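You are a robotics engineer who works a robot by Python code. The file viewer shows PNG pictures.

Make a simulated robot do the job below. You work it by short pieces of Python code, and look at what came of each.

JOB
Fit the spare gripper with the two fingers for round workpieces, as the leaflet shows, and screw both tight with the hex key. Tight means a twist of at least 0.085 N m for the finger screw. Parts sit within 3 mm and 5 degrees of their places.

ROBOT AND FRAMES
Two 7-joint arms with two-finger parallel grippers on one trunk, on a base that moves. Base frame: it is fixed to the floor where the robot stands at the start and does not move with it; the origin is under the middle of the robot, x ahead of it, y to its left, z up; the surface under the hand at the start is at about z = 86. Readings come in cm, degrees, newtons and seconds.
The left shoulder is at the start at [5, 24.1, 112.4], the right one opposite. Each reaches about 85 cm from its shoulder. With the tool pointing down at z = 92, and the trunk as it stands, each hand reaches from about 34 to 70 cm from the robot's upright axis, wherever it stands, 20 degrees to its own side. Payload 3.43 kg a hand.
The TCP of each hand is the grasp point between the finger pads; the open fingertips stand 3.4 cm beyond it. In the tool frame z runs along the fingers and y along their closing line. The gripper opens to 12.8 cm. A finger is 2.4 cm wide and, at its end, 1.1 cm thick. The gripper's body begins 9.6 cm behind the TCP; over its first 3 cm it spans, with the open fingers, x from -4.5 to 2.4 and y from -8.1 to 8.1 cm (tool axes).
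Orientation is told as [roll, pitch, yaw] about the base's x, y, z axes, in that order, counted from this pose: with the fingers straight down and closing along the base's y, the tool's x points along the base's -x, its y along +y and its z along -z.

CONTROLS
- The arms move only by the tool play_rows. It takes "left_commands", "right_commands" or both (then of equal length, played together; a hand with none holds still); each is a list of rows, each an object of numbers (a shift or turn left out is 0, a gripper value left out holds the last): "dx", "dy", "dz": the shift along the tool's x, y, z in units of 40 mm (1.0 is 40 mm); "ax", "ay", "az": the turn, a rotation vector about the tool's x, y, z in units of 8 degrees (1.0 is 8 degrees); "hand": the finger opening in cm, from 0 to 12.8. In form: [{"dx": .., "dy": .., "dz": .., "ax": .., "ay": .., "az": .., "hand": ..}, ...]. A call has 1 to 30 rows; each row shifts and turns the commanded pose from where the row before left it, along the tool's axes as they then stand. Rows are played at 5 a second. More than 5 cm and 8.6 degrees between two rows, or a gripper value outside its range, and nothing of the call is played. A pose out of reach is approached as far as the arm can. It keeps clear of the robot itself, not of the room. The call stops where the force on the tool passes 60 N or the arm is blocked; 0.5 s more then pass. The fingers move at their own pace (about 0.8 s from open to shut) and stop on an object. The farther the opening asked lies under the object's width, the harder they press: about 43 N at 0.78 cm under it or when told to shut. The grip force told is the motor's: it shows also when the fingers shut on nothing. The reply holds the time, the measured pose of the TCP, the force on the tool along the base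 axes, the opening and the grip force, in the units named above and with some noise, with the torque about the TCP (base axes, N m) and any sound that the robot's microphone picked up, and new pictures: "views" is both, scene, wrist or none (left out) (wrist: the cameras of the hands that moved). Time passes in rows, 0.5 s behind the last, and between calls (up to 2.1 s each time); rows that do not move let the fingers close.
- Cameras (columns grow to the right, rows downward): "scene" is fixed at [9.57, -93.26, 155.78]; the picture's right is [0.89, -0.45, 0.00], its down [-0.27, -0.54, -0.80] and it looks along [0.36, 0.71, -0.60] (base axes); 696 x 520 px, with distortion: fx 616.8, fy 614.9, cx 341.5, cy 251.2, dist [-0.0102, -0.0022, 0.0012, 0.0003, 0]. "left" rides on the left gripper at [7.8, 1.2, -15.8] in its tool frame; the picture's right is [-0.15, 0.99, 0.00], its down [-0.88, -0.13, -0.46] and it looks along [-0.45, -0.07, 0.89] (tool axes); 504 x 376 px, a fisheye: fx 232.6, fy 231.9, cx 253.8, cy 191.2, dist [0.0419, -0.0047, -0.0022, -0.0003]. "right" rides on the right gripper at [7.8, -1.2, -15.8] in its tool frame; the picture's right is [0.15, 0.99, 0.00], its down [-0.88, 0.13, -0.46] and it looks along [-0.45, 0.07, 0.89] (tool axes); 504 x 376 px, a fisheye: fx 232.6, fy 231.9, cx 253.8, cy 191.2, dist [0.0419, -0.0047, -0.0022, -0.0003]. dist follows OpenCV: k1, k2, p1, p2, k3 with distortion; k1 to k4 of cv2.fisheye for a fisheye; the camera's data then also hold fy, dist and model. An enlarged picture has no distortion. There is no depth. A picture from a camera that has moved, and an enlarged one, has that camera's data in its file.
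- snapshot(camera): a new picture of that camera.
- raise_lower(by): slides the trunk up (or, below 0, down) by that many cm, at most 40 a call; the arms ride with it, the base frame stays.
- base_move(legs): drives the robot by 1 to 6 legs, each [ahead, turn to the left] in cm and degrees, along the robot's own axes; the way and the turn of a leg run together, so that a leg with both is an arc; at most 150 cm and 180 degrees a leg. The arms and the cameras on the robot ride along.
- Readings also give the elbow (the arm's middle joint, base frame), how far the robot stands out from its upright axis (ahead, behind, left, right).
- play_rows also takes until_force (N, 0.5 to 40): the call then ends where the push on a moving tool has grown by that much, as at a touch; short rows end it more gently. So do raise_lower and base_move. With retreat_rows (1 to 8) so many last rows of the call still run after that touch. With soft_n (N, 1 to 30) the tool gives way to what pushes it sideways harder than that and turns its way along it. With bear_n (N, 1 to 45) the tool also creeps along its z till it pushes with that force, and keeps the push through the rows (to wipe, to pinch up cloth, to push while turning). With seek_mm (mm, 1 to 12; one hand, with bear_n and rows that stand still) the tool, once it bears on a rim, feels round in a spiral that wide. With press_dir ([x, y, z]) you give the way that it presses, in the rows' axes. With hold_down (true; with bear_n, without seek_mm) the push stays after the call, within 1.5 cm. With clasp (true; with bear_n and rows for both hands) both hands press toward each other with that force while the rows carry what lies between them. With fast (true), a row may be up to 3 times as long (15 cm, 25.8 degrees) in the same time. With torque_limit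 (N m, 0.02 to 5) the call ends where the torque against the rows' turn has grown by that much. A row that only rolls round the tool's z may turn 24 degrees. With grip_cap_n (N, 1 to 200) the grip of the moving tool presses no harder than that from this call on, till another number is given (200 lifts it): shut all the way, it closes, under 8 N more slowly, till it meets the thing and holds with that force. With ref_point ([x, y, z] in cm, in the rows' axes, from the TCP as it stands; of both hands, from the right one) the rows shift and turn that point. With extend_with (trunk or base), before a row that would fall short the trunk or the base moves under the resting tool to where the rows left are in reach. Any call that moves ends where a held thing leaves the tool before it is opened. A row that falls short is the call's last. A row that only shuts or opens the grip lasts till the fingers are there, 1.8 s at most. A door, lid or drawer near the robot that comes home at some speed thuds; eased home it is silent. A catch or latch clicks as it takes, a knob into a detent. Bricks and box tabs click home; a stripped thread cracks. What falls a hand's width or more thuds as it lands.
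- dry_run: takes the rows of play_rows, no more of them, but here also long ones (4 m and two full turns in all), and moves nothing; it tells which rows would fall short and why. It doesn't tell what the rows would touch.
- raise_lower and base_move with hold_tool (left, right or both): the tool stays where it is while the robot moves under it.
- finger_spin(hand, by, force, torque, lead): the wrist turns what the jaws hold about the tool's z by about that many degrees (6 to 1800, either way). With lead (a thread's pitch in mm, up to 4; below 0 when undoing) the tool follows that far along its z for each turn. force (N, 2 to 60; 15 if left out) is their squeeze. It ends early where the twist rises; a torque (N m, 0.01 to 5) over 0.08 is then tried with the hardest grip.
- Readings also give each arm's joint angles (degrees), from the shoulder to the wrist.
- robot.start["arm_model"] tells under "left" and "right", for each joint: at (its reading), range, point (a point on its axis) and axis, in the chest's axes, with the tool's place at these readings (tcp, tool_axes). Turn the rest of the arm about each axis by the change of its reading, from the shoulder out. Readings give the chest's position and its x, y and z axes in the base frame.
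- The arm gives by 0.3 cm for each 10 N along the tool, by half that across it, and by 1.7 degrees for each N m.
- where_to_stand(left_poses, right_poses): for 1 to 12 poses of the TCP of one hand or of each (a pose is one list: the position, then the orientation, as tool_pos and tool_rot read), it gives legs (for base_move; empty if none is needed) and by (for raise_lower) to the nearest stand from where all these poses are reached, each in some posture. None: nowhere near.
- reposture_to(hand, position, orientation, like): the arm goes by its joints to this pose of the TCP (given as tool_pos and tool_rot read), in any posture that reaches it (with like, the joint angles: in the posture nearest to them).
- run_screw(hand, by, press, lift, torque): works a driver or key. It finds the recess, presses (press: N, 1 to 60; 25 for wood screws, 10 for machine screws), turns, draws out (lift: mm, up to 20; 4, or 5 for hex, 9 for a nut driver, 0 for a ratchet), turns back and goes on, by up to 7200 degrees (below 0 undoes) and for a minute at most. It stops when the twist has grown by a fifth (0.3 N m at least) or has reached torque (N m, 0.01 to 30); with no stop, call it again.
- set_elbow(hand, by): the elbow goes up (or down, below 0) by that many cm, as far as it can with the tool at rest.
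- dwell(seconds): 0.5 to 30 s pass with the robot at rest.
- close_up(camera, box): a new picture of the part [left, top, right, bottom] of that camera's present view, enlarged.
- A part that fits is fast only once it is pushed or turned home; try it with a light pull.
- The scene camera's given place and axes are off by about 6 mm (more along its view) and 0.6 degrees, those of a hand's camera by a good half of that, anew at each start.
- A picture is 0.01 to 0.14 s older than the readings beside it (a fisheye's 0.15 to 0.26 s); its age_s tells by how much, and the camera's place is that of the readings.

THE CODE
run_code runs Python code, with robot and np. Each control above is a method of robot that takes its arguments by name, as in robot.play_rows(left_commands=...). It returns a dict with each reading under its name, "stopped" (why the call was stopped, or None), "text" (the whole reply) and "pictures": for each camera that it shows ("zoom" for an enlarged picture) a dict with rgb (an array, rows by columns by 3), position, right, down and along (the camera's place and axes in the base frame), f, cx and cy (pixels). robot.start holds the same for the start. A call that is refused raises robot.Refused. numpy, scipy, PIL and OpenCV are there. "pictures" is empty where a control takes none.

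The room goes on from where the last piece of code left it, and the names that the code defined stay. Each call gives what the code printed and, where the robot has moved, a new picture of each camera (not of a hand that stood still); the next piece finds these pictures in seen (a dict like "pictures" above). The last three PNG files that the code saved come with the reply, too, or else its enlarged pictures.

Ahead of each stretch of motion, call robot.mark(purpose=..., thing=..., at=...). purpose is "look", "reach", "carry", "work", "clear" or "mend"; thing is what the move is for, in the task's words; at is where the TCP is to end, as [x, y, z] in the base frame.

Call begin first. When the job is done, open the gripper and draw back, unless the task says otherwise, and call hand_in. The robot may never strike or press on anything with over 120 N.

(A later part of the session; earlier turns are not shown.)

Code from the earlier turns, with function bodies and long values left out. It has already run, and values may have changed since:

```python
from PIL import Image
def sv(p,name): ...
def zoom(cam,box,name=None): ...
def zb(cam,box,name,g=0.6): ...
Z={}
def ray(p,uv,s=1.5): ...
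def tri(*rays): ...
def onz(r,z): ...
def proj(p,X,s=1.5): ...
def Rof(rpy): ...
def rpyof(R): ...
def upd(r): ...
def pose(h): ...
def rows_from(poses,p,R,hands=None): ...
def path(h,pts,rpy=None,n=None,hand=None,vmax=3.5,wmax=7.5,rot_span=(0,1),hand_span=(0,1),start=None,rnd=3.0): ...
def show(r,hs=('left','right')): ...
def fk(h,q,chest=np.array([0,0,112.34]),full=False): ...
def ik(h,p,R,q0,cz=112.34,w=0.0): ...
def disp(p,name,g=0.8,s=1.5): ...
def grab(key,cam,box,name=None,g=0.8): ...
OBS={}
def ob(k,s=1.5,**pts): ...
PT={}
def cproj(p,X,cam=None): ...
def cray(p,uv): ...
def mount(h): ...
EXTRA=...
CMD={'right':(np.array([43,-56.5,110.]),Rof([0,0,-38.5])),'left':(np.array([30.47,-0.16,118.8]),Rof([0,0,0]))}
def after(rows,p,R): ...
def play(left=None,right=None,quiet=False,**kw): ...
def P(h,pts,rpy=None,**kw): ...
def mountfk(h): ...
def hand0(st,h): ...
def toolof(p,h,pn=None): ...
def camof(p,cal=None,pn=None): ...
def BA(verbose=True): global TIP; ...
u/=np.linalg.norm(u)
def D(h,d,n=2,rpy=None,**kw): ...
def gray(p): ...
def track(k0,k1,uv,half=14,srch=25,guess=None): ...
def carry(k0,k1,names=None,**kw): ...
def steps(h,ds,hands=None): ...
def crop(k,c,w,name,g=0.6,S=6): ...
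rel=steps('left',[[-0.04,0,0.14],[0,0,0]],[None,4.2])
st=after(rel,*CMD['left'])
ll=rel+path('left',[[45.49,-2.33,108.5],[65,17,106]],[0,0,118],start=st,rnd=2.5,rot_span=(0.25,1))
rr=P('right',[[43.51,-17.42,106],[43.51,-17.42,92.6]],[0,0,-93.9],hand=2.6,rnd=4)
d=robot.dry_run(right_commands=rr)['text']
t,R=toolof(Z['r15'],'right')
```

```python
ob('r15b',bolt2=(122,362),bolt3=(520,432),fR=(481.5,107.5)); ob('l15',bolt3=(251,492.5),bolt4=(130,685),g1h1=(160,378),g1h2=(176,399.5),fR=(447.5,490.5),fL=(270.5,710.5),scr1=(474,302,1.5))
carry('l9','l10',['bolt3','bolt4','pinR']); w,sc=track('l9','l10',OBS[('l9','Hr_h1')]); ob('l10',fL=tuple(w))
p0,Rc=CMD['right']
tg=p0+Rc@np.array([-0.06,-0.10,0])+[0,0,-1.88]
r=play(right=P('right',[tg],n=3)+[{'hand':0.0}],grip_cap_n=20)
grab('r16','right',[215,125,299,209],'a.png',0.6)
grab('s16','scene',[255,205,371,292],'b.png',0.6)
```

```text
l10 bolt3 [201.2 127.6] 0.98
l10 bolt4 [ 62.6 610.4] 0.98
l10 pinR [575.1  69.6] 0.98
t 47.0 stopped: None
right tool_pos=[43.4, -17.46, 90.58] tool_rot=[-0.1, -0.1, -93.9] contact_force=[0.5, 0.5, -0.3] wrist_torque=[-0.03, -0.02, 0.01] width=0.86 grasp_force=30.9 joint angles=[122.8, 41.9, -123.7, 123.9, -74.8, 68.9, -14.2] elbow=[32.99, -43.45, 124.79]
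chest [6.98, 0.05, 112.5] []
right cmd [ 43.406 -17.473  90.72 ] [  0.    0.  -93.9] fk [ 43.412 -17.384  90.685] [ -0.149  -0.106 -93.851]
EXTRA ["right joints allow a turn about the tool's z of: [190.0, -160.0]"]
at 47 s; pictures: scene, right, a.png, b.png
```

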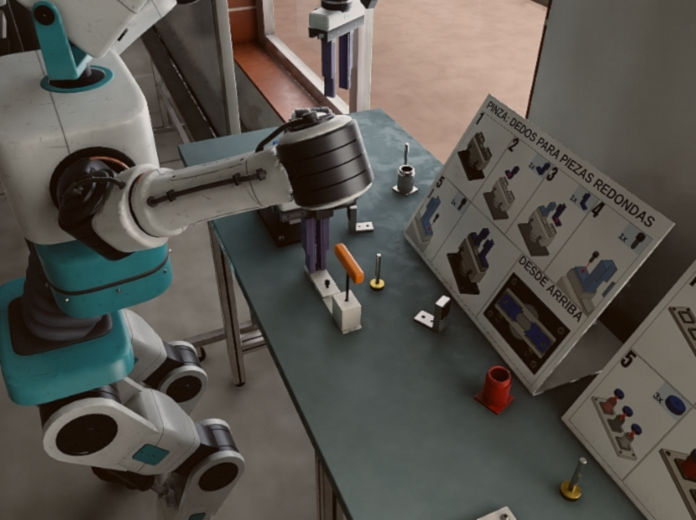

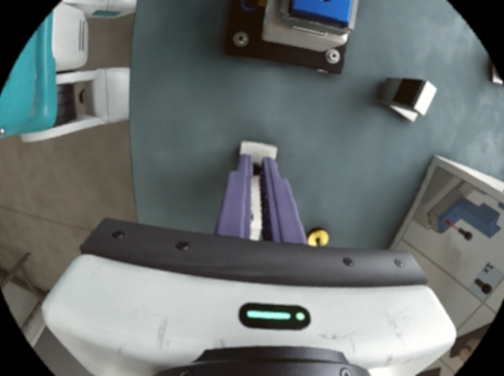

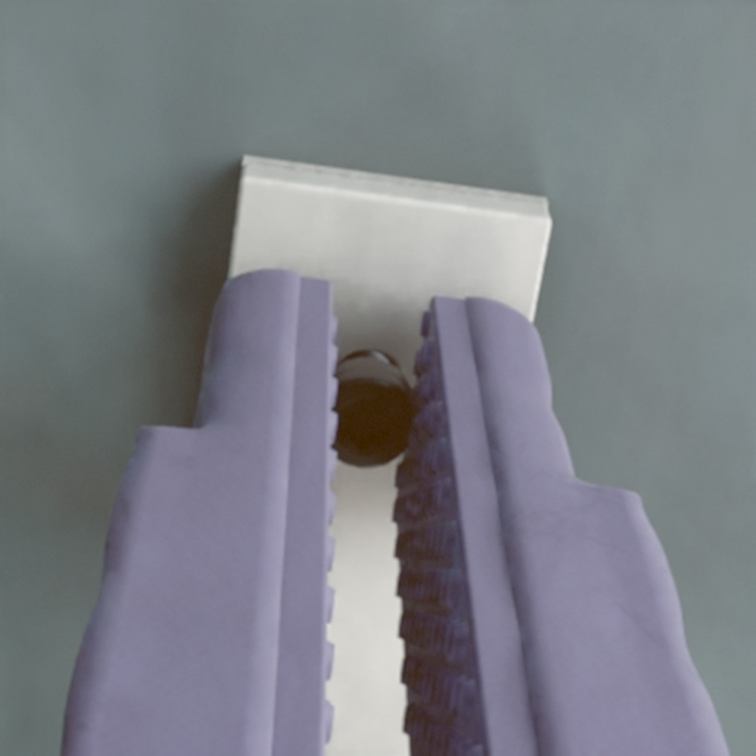

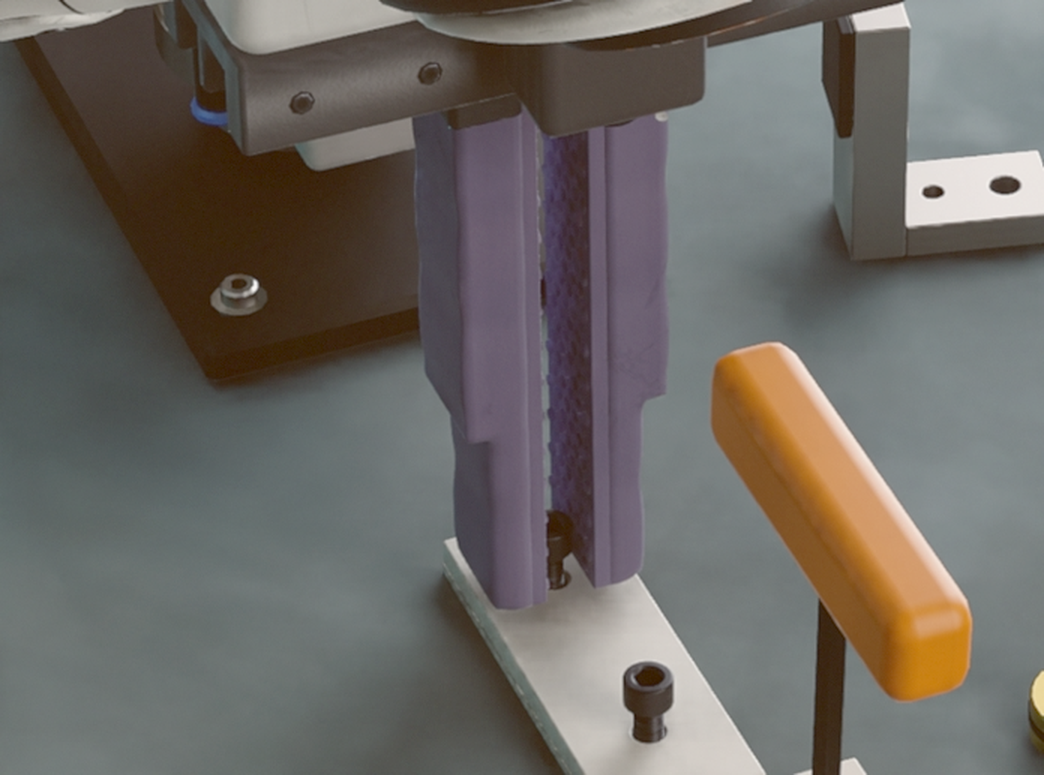

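```python
EXTRA.append(lambda P:[(P['fL'][2]-P['holeL'][2]-0.78)/.02,(P['fR'][2]-P['holeR'][2]-0.78)/.02]+list((P['fL']-P['holeL'])[:2]/.06)+list((P['fR']-P['holeR'])[:2]/.06))
PT['fL']=PT['holeL']+[0,0,.78]
ob('r16',c1=(242,177))
robot.mark(purpose='carry',thing='finger screw (first)',at=[45.97,5.56,100.8])
p0=CMD['right'][0]
rr=P('right',[p0+[0,0,7],[44.6,-8,109.5],[45.96,5.56,109.5],[45.96,5.56,102.4]],rnd=3)
d=robot.dry_run(right_commands=rr)['text']; print(len(rr),d)
if 'every row' in d:
    r=play(right=rr)
    grab('r17','right',[205,120,315,230],'a.png',0.6)
    grab('s17','scene',[225,115,341,202],'b.png',0.6)
    grab('l17','left',[385,65,469,149],'c.png',0.6)
```

```text
16 every row is in reach
t 50.5 stopped: None
right tool_pos=[45.91, 5.39, 102.19] tool_rot=[-0.2, -0.2, -94.0] contact_force=[0.5, -0.3, 0.1] wrist_torque=[0.03, -0.04, 0.01] width=0.85 grasp_force=30.1 joint angles=[127.7, 0.8, -108.6, 86.8, -50.2, 78.0, -10.8] elbow=[37.08, -22.69, 130.36]
chest [6.95, -0.0, 112.34] []
right cmd [ 45.96   5.56 102.4 ] [  0.    0.  -93.9] fk [ 45.915   5.601 102.158] [ -0.146  -0.089 -94.002]
EXTRA ["right joints allow a turn about the tool's z of: [170.0, -170.0]"]
at 51 s; pictures: scene, right, a.png, b.png, c.png
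```

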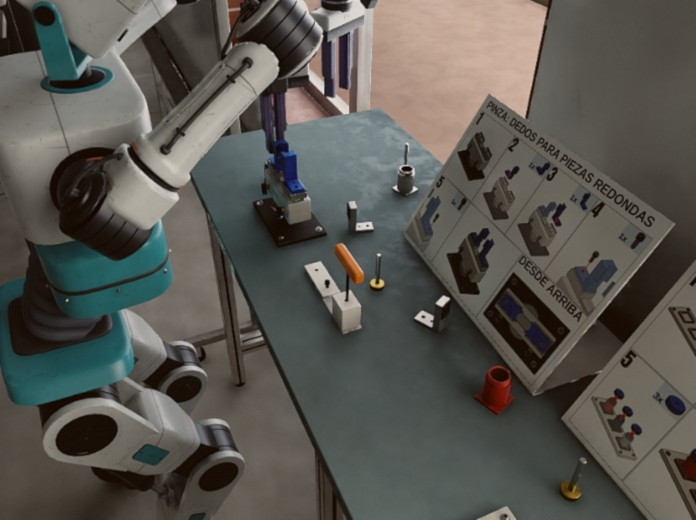

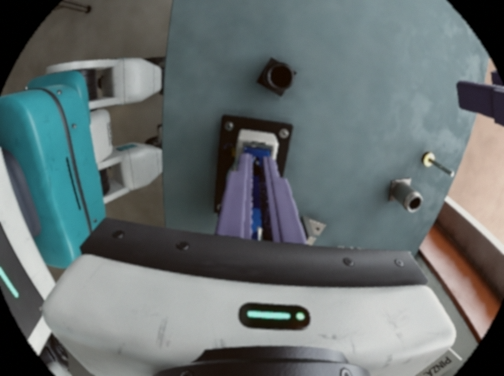

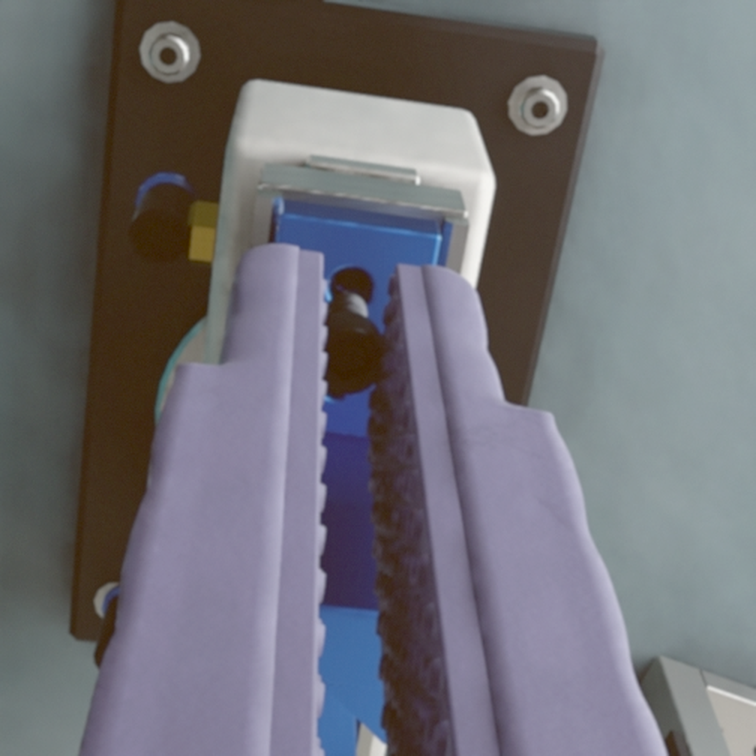

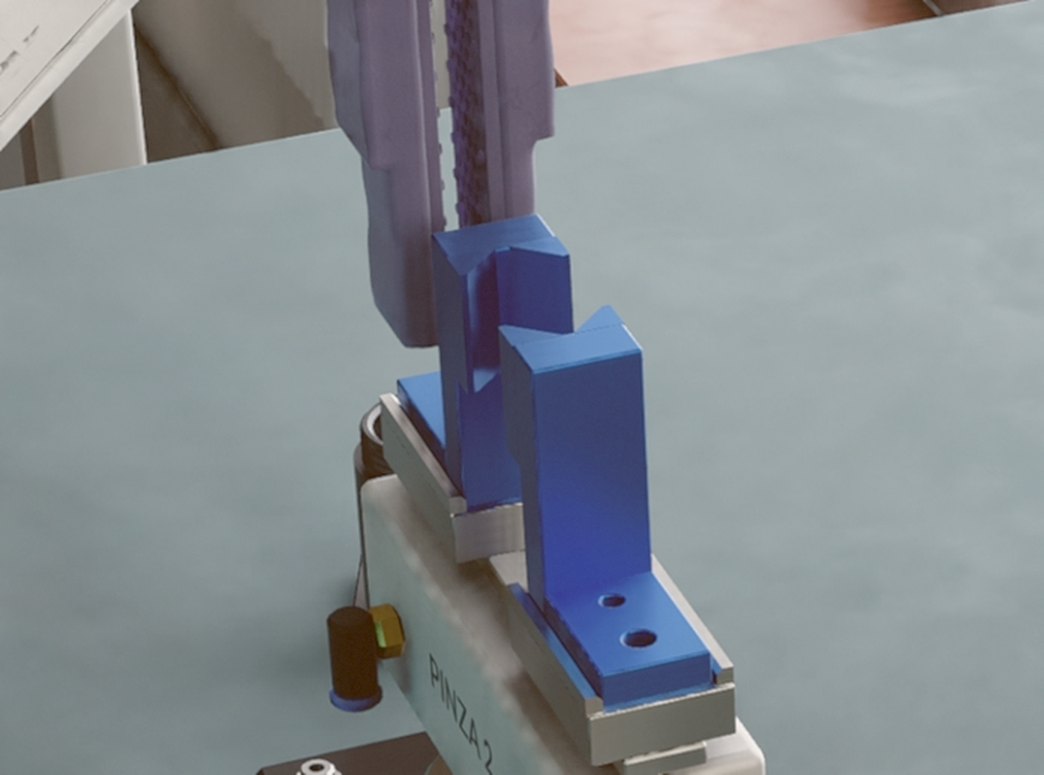

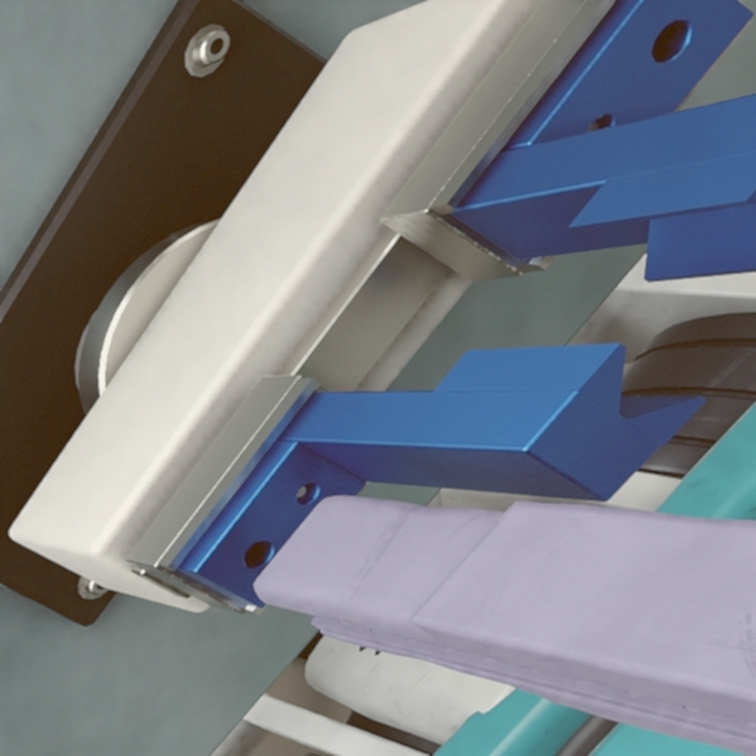

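```python
ob('r17',bolt1=(168,55.5),bolt4=(539.5,110),fL=(349,291,1.5))
ob('l17',bolt3=(217,44),fR=(671,41),fL=(259,554))
ob('s17',fR=(637.5,638.5))
grab('r17z','right',[215,125,299,209])
BA(['fL','fR','holeL','holeR'])
from PIL import ImageDraw
def circ(c,r,R=np.eye(3)):
    a=np.linspace(0,2*np.pi,40); return np.array(c)+(R@np.array([r*np.cos(a),r*np.sin(a),0*a])).T
def overlay(k,c,w,name,curves,g=0.5,S=5):
    crop(k,c,w,name,g,S); im=Image.open(name); d=ImageDraw.Draw(im)
    for X,col in curves:
        U=(cproj(Z[k],X)-[c[0]-w,c[1]-w]+.5)*S-.5
        for q in U: d.ellipse([q[0]-1.2,q[1]-1.2,q[0]+1.2,q[1]+1.2],fill=col)
    im.save(name)
t6,R6=toolof(Z['r16'],'right'); hs=R6.T@(PT['scr1']-t6); print('head in tool',hs,R6.T@np.array([0,0,-1]))
t,R=toolof(Z['r17'],'right'); print(t,rpyof(R))
o,d=cray(Z['r16'],(368,421)); o,d=R6.T@(o-t6),R6.T@d; hs2=o+d*(hs[2]-o[2])/d[2]; print(hs2)
hs=hs2
cur=lambda t,R:[(circ(t+R@hs,.45,R),'red'),(circ(t+R@(hs+[0,0,.6]),.45,R),'orange'),(circ(t+R@(hs+[0,0,2.2]),.27,R),'yellow')]
overlay('r17z',(370,390),90,'a.png',cur(t,R)+[(circ(PT['fL'],.345),'lime')])
overlay('r16',(370,390),90,'b.png',cur(t6,R6))
print('tip-hole',t+R@(hs+[0,0,2.2])-PT['fL'])
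```

```text
resid r1_key ah1 [-3.336  0.91 ]
resid l4_key c1 [-1.992  2.593]
resid r15 scr1 [0.237 2.777]
rms 0.7022485366192378 tip [ 1.173  0.103  3.41  -0.001]
scene [-0.832  0.375 -0.095 -0.403  0.01  -1.055 -0.051]
left [ 0.011 -0.006 -0.105 -0.049 -0.064 -0.003  0.071]
right [-0.099  0.11   0.102 -0.174  0.355 -0.365  0.013]
('left', 50.5) [ 0.04  -0.019  0.01   0.034  0.012 -0.013]
('right', 50.5) [ 0.031  0.004  0.015 -0.004  0.048  0.009]
fL [45.924  5.544 96.945] [0.025 0.022 0.061]
fR [45.211 -5.604 96.926] [0.02  0.022 0.059]
holeL [45.984  5.529 96.16 ] [0.023 0.025 0.059]
holeR [45.247 -5.627 96.156] [0.016 0.018 0.058]
head in tool [-0.042  0.023  2.449] [0.002 0.002 1.   ]
[ 45.884   5.502 102.184] [ -0.182  -0.114 -93.986]
[0.106 0.01  2.449]
tip-hole [-0.038  0.055  0.589]
at 51 s; pictures: a.png, b.png
```

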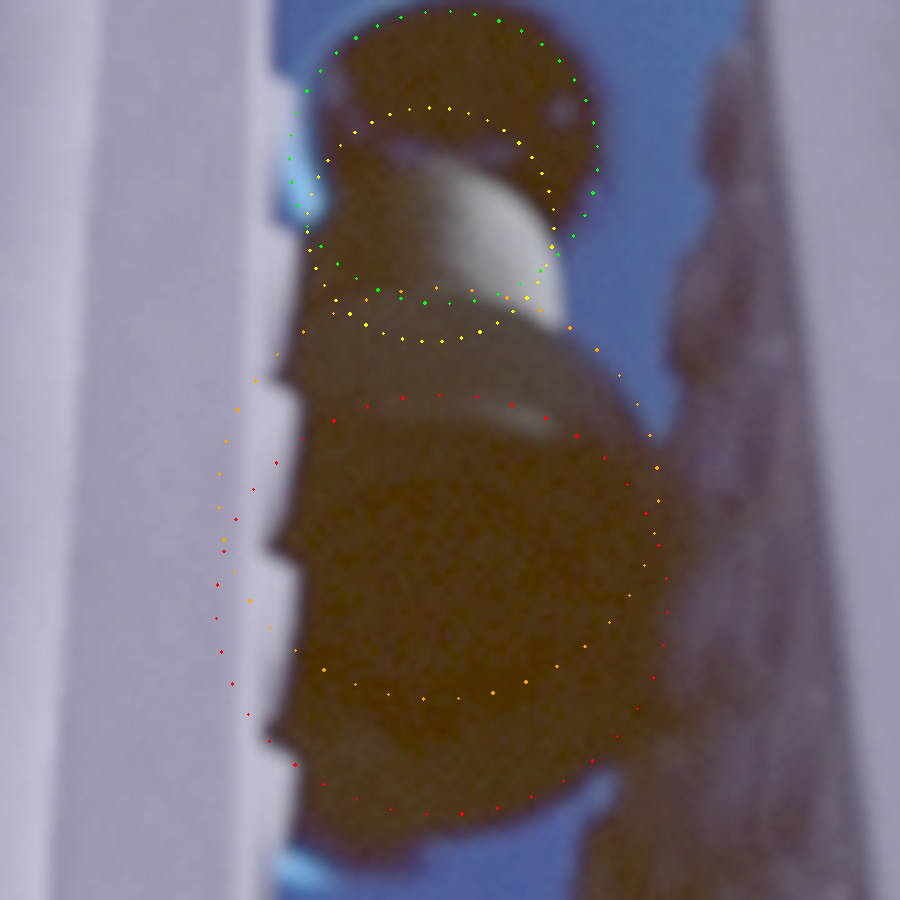

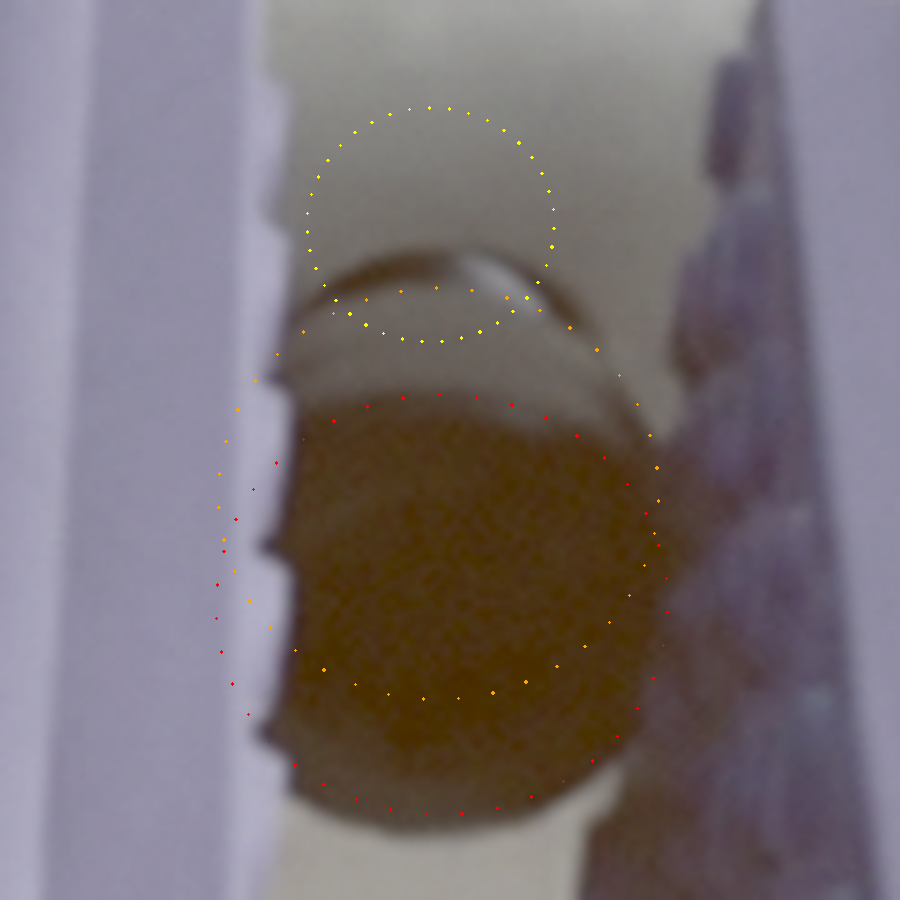

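```python
r=play(right=steps('right',[[0.045,0.01,-0.2],[0,0,-0.2]]+[[0,0,-0.13]]*10+[[0,0,0]]*2),until_force=3)
grab('r18','right',[205,120,315,230],'a.png',0.6)
grab('l18','left',[385,65,469,149],'c.png',0.6)
grab('r18z','right',[215,125,299,209])
carry('r17','r18',['bolt1','bolt4'])
BA(['fL'])
t,R=toolof(Z['r18'],'right'); print(t,rpyof(R))
overlay('r18z',(370,390),90,'b.png',cur(t,R)+[(circ(PT['fL'],.345),'lime')])
print('tip-hole',t+R@(hs+[0,0,2.2])-PT['fL'])
```

```text
t 53.5 stopped: None
right tool_pos=[46.04, 5.61, 100.41] tool_rot=[-0.1, -0.2, -93.9] contact_force=[-0.8, 0.2, -0.2] wrist_torque=[-0.01, 0.0, -0.01] width=0.85 grasp_force=30.9 joint angles=[126.4, 0.6, -109.6, 88.0, -51.5, 76.0, -10.1] elbow=[37.42, -22.67, 130.51]
chest [6.95, -0.0, 112.34] []
right cmd [ 46.005   5.57  100.7  ] [  0.    0.  -93.9] fk [ 45.957   5.623 100.509] [ -0.127  -0.065 -93.947]
EXTRA ['left_mean force: [0.43, 0.06, -0.17]', 'right_mean force: [-0.27, 0.29, -1.09]', "right joints allow a turn about the tool's z of: [170.0, -170.0]"]
r18 bolt1 [153.1  74.7] 0.97
r18 bolt4 [545.8 132. ] 0.97
resid r1_key ah1 [-3.33   0.907]
resid l4_key c1 [-2.009  2.598]
resid r15 scr1 [0.244 2.758]
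rms 0.7007755126834001 tip [ 1.173  0.103  3.41  -0.004]
scene [-0.832  0.373 -0.096 -0.399  0.011 -1.061 -0.052]
left [ 0.012 -0.006 -0.107 -0.049 -0.062  0.001  0.067]
right [-0.101  0.111  0.102 -0.174  0.357 -0.364  0.013]
('right', 53.5) [-0.021  0.008  0.008 -0.01  -0.043  0.006]
fL [45.925  5.548 96.942] [0.025 0.022 0.061]
[ 45.972   5.553 100.454] [ -0.122  -0.154 -93.915]
tip-hole [ 0.054  0.098 -1.138]
at 54 s; pictures: scene, right, a.png, c.png, b.png
```

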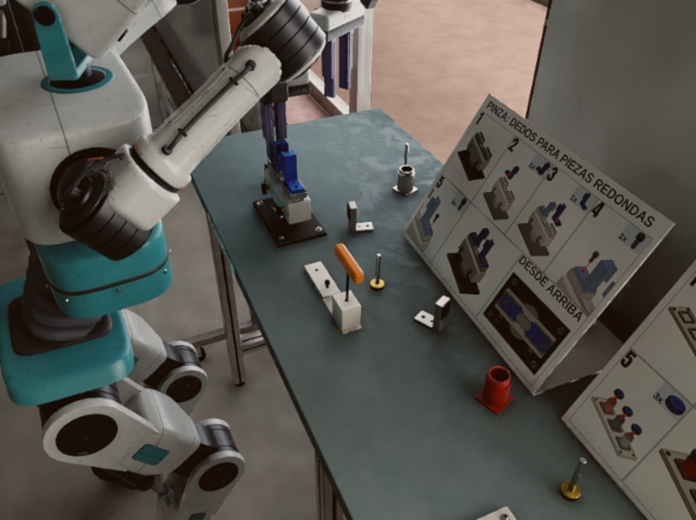

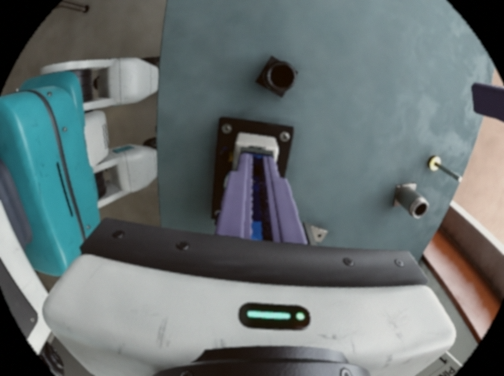

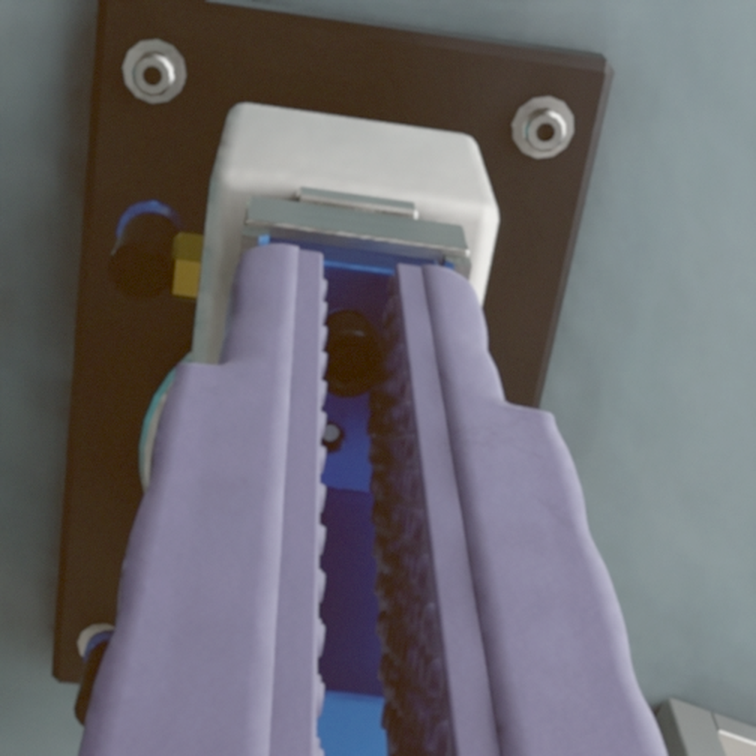

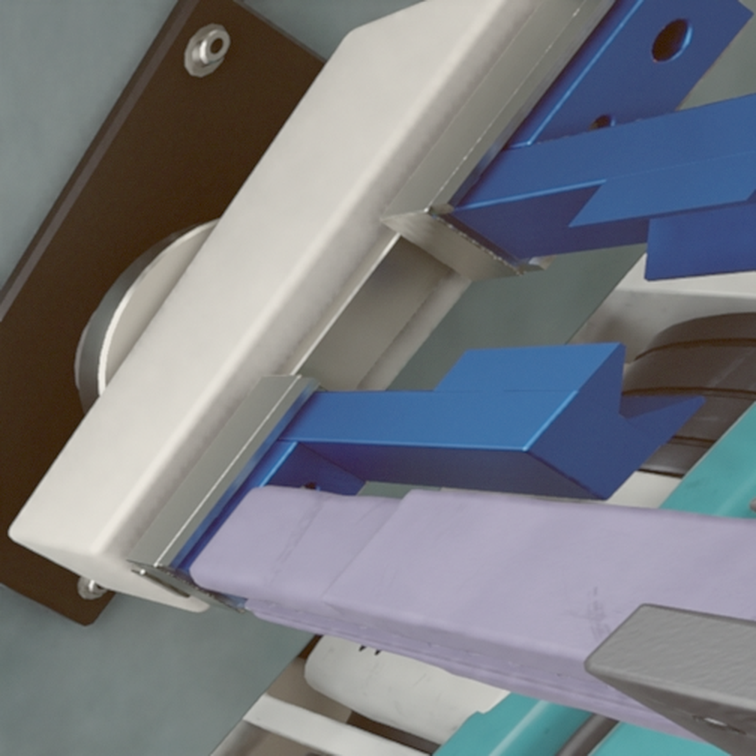

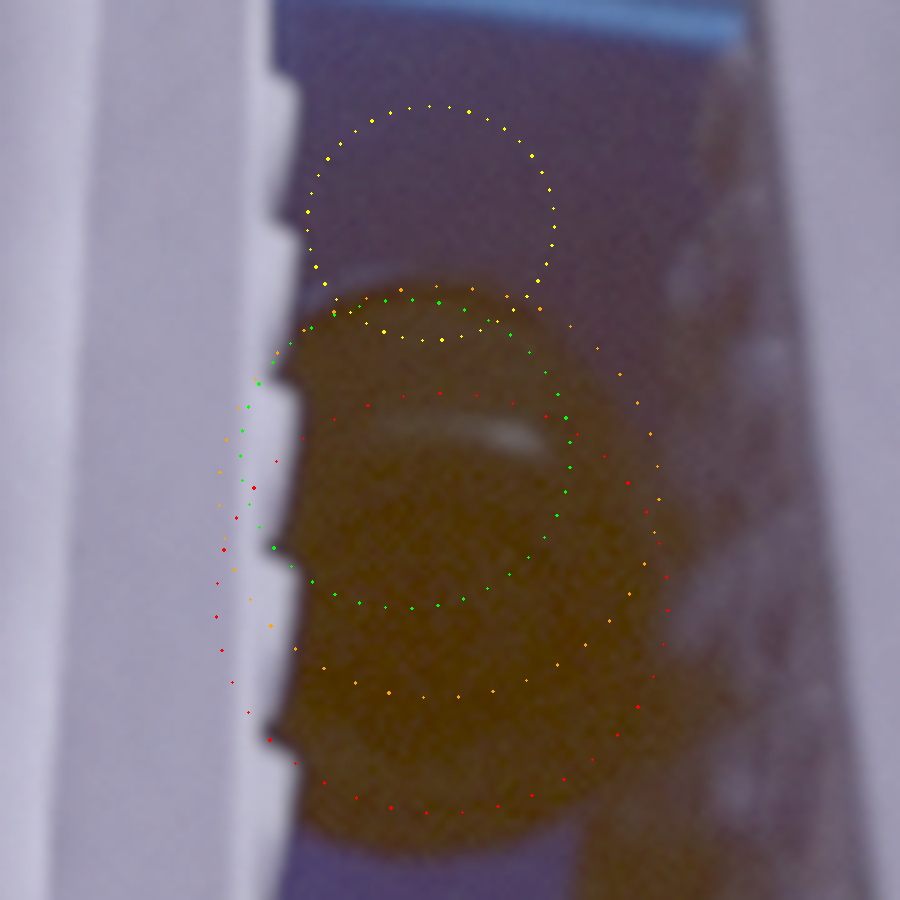

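```python
robot.mark(purpose='reach',thing='finger screw (second)',at=[43.15,-22.41,90.7])
rel=[{'hand':2.6}]
p0=CMD['right'][0]
rr=rel+P('right',[[p0[0],p0[1]+0.1,108.5],[44.5,-9,108.5],[43.12,-22.4,103],[43.12,-22.4,92.7]],rnd=2.5)
d=robot.dry_run(right_commands=rr)['text']; print(len(rr),d)
if 'every row' in d:
    r=play(right=rr)
    grab('r19','right',[215,90,315,190],'a.png',0.6)
    grab('s19','scene',[265,225,381,312],'b.png',0.6)
    grab('l19','left',[385,65,469,149],'c.png',0.6)
```

```text
19 every row is in reach
t 58.1 stopped: None
right tool_pos=[43.1, -22.44, 92.74] tool_rot=[-0.2, -0.2, -94.0] contact_force=[0.5, -0.2, -0.3] wrist_torque=[0.0, -0.03, 0.0] width=2.64 grasp_force=0.0 joint angles=[126.2, 52.9, -123.6, 125.6, -74.4, 75.6, -21.7] elbow=[28.68, -47.61, 122.92]
chest [6.94, -0.0, 112.31] []
right cmd [ 43.12 -22.4   92.7 ] [  0.    0.  -93.9] fk [ 43.09  -22.343  92.615] [ -0.182  -0.11  -93.936]
EXTRA ["right joints allow a turn about the tool's z of: [200.0, -150.0]"]
at 58 s; pictures: scene, right, a.png, b.png, c.png
```

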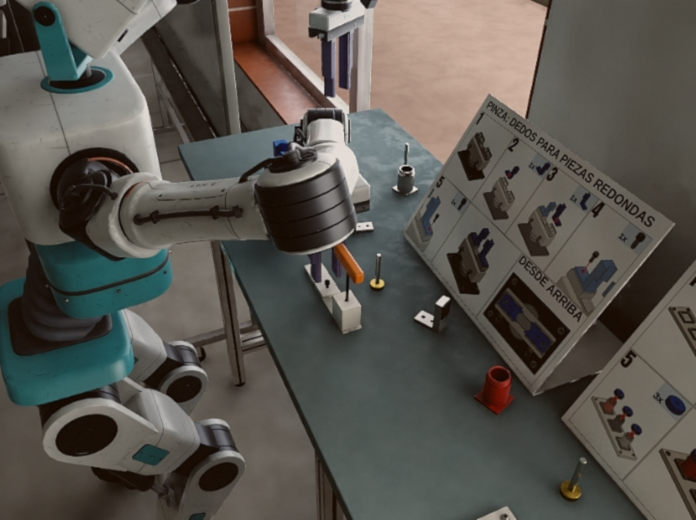

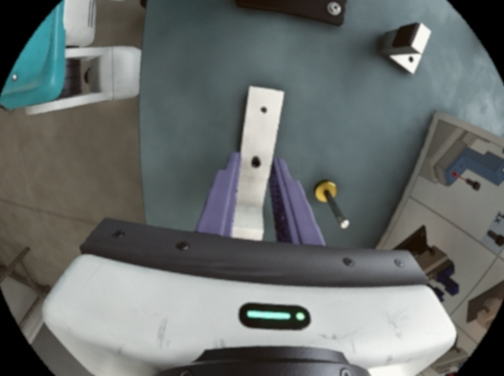

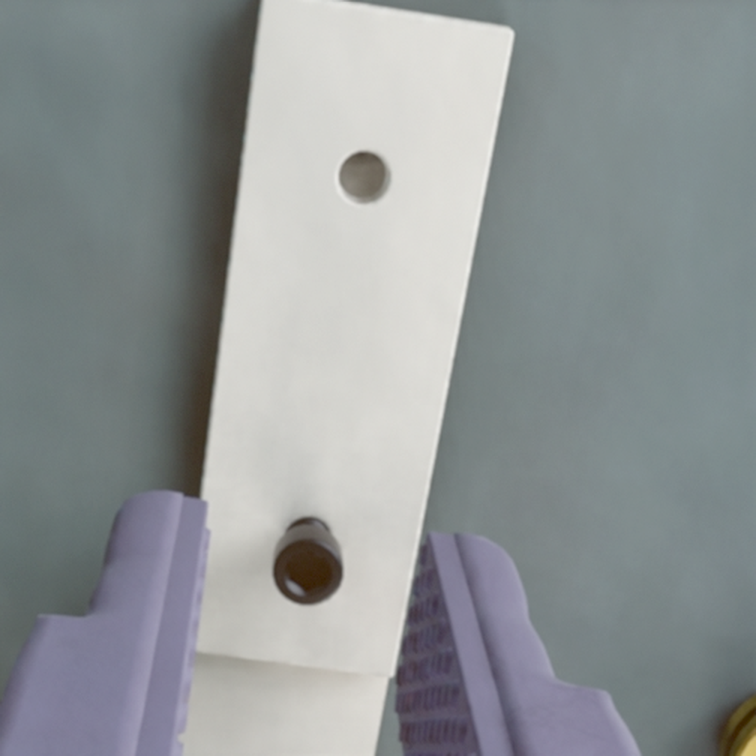

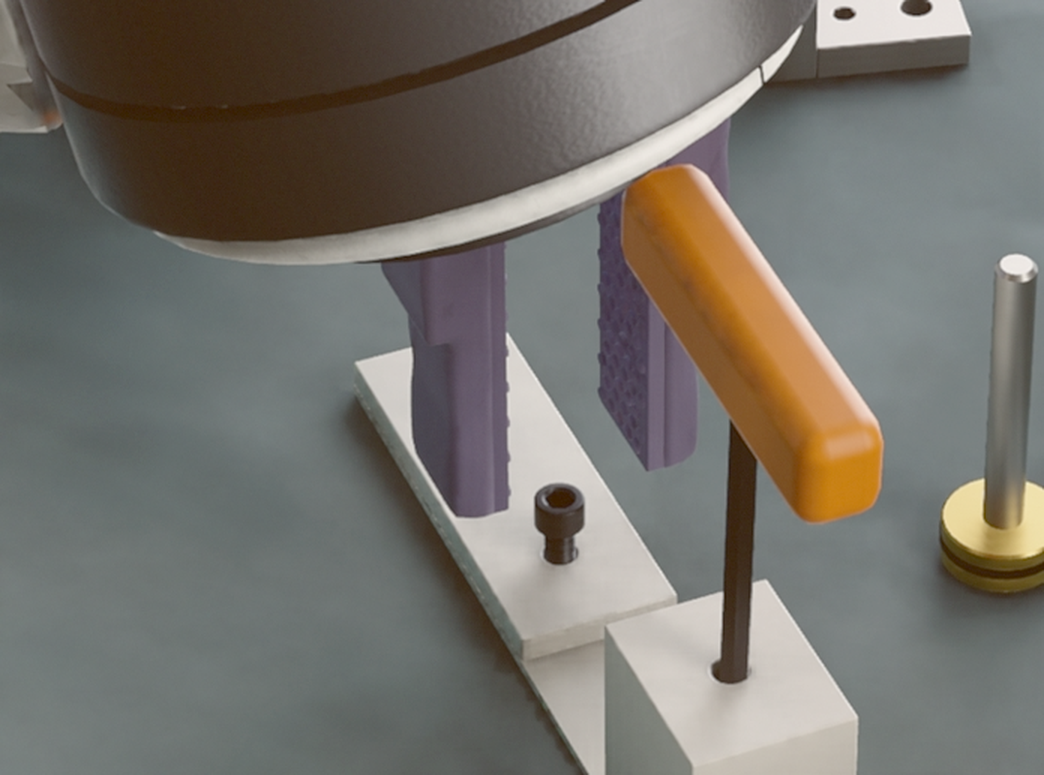

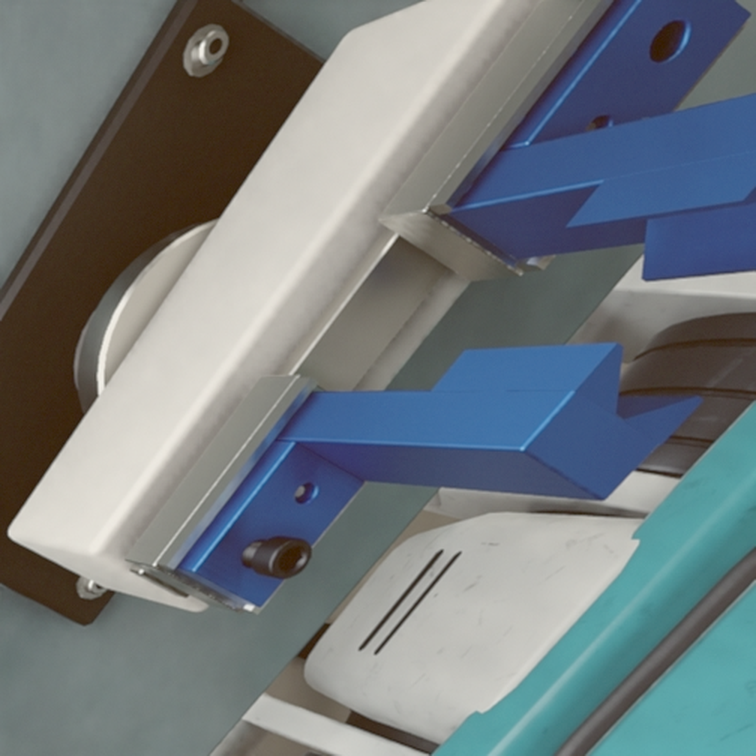

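```python
ob('r19',scr2=(308,571.5),Tr_pm=(207,502,2),Tr_pp=(431,532,2)); ob('s19',scr2=(559.5,497),Tr_mp=(647,471,2),Tr_mm=(508,510,2))
BA(['scr2'])
t,R=toolof(Z['r19'],'right'); e=R.T@(PT['scr2']-t); print(t,rpyof(R),e)
assert np.abs(e[:2]).max()<0.4
p0,Rc=CMD['right']
tg=p0+Rc@np.array([e[0],e[1],0])+[0,0,-(e[2]-2.56)]
r=play(right=P('right',[tg],n=3)+[{'hand':0.0}],grip_cap_n=20)
grab('r20','right',[215,90,315,190],'a.png',0.6)
grab('r20z','right',[215,125,299,209])
grab('s20','scene',[265,225,381,312],'b.png',0.6)
t,R=toolof(Z['r20'],'right'); hs=np.array([0,0,2.56])
overlay('r20z',(370,390),90,'c.png',cur(t,R))
```

```text
resid r1_key ah1 [-3.323  0.908]
resid l4_key c1 [-2.006  2.603]
resid r15 scr1 [0.233 2.747]
rms 0.6978480658594071 tip [ 1.172  0.105  3.41  -0.004]
scene [-0.833  0.372 -0.093 -0.4    0.008 -1.065 -0.052]
left [ 0.012 -0.007 -0.105 -0.048 -0.061 -0.002  0.067]
right [-0.099  0.11   0.102 -0.174  0.358 -0.367  0.015]
('right', 58.1) [-0.    -0.009 -0.001  0.025  0.002 -0.   ]
scr2 [ 43.14  -22.426  88.163] [0.019 0.023 0.058]
[ 43.093 -22.419  92.69 ] [ -0.182  -0.155 -93.969] [0.009 0.062 4.526]
t 60.7 stopped: None
right tool_pos=[43.24, -22.34, 90.71] tool_rot=[-0.2, -0.2, -93.9] contact_force=[0.4, 0.1, -0.2] wrist_torque=[0.0, -0.01, 0.01] width=0.85 grasp_force=30.5 joint angles=[123.6, 52.7, -124.7, 125.9, -77.5, 73.4, -20.8] elbow=[29.5, -47.62, 122.52]
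chest [6.94, -0.0, 112.31] []
right cmd [ 43.182 -22.395  90.734] [  0.    0.  -93.9] fk [ 43.162 -22.352  90.663] [ -0.122  -0.079 -93.94 ]
EXTRA ["right joints allow a turn about the tool's z of: [190.0, -150.0]"]
at 61 s; pictures: scene, right, a.png, b.png, c.png
```

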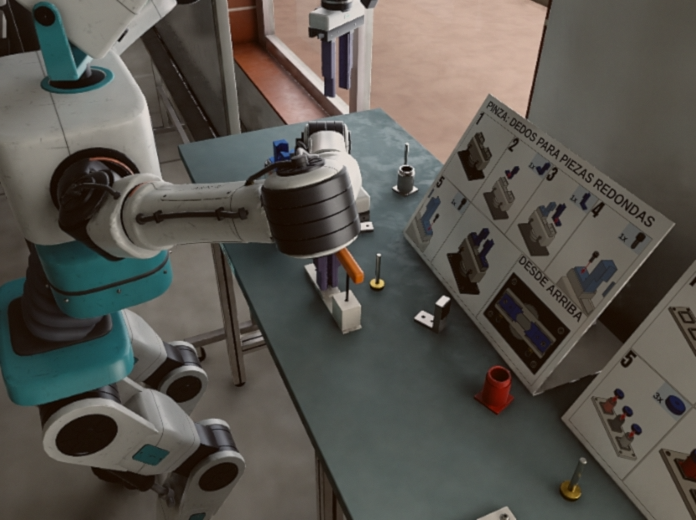

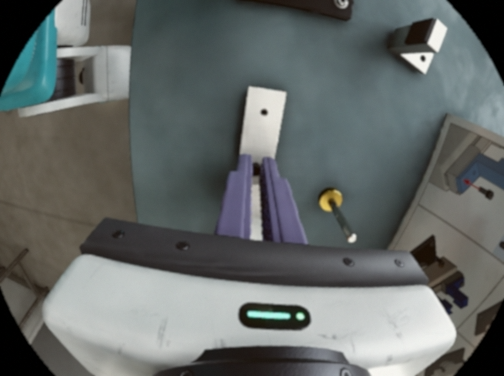

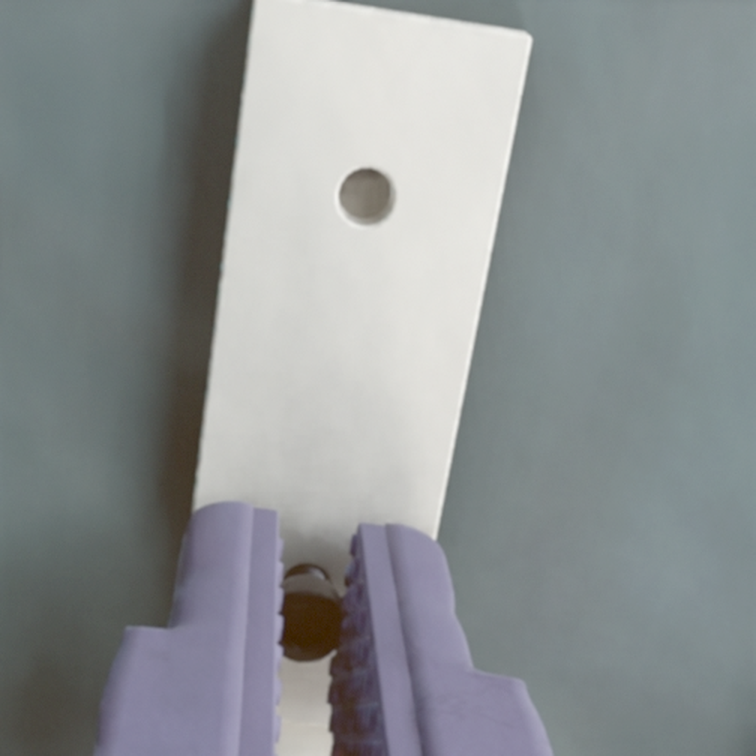

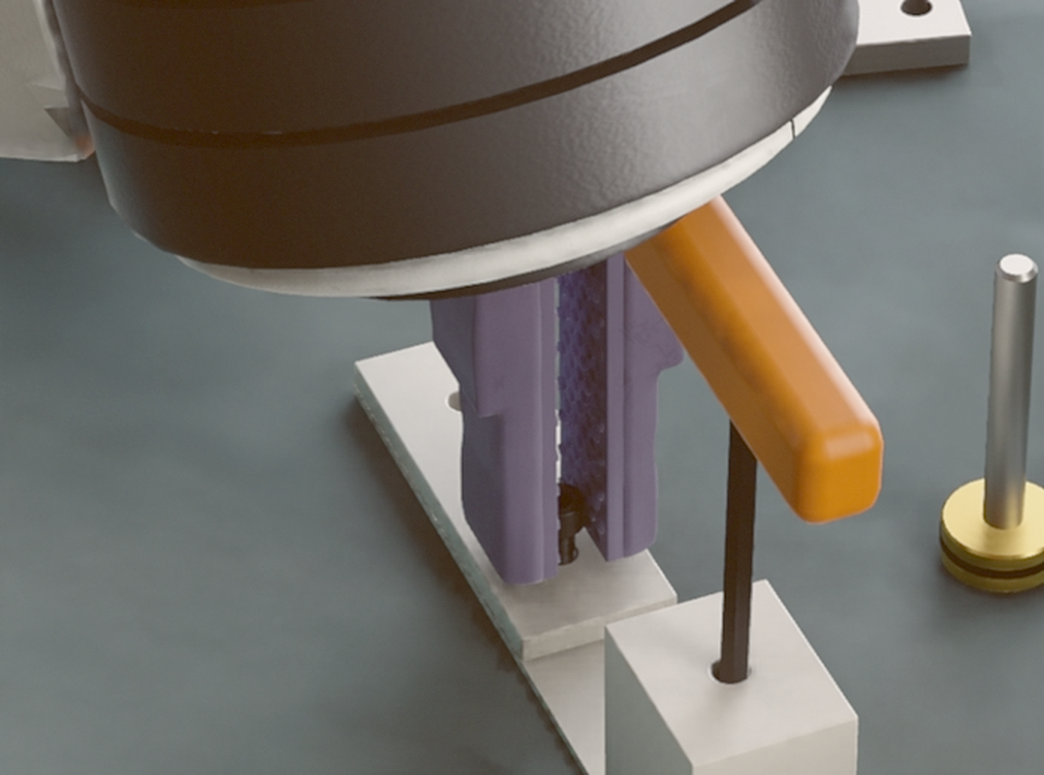

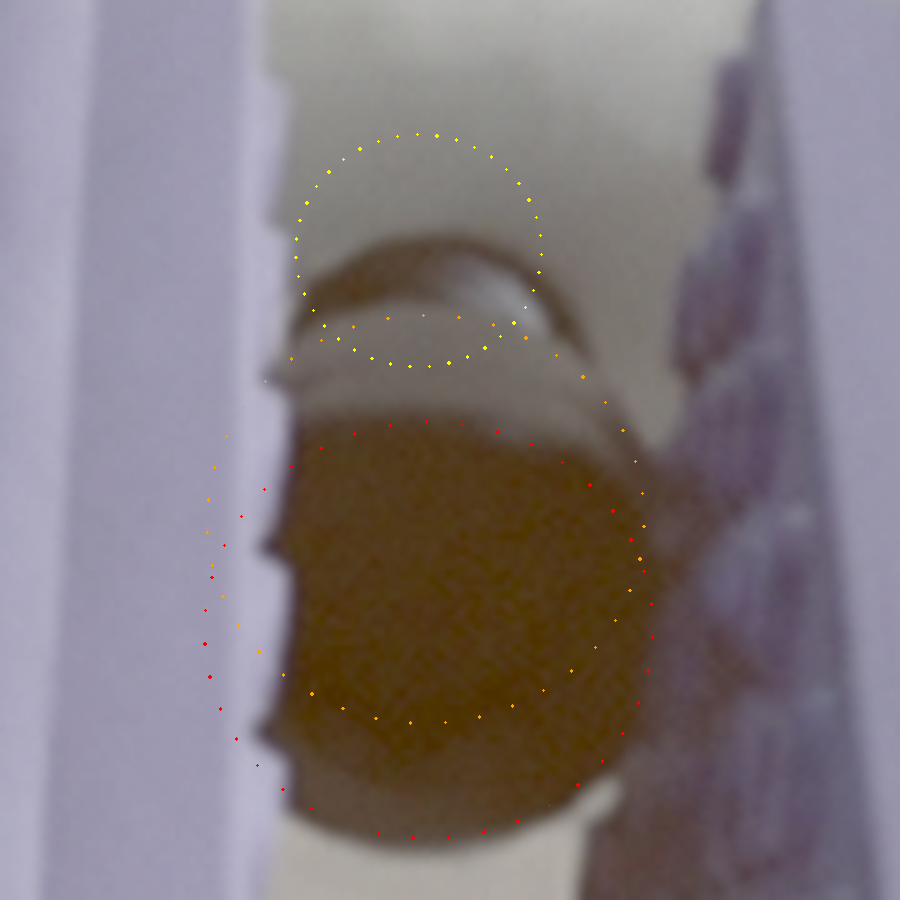

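```python
robot.mark(purpose='carry',thing='finger screw (second)',at=[45.22,-5.6,100.7])
p0=CMD['right'][0]
rr=P('right',[p0+[0,0,6],[44.7,-11,104],[45.23,-5.6,104.5],[45.23,-5.6,102.4]],rnd=3)
d=robot.dry_run(right_commands=rr)['text']; print(len(rr),d)
if 'every row' in d:
    r=play(right=rr)
    grab('r21','right',[200,65,330,195],'a.png',0.6)
    grab('r21z','right',[215,125,299,209])
    grab('s21','scene',[235,140,351,227],'b.png',0.6)
    grab('l21','left',[390,15,490,115],'c.png',0.6)
```

```text
10 every row is in reach
t 63.2 stopped: None
right tool_pos=[45.23, -5.6, 102.35] tool_rot=[-0.1, 0.0, -94.0] contact_force=[0.2, -0.3, 0.6] wrist_torque=[0.01, 0.01, -0.01] width=0.84 grasp_force=30.4 joint angles=[129.7, 21.2, -110.0, 104.8, -54.8, 78.6, -12.7] elbow=[35.21, -33.64, 130.68]
chest [6.94, -0.01, 112.35] []
right cmd [ 45.23  -5.6  102.4 ] [  0.    0.  -93.9] fk [ 45.231  -5.555 102.343] [ -0.067   0.067 -93.955]
EXTRA ["right joints allow a turn about the tool's z of: [220.0, -170.0]"]
at 63 s; pictures: scene, right, a.png, b.png, c.png
```

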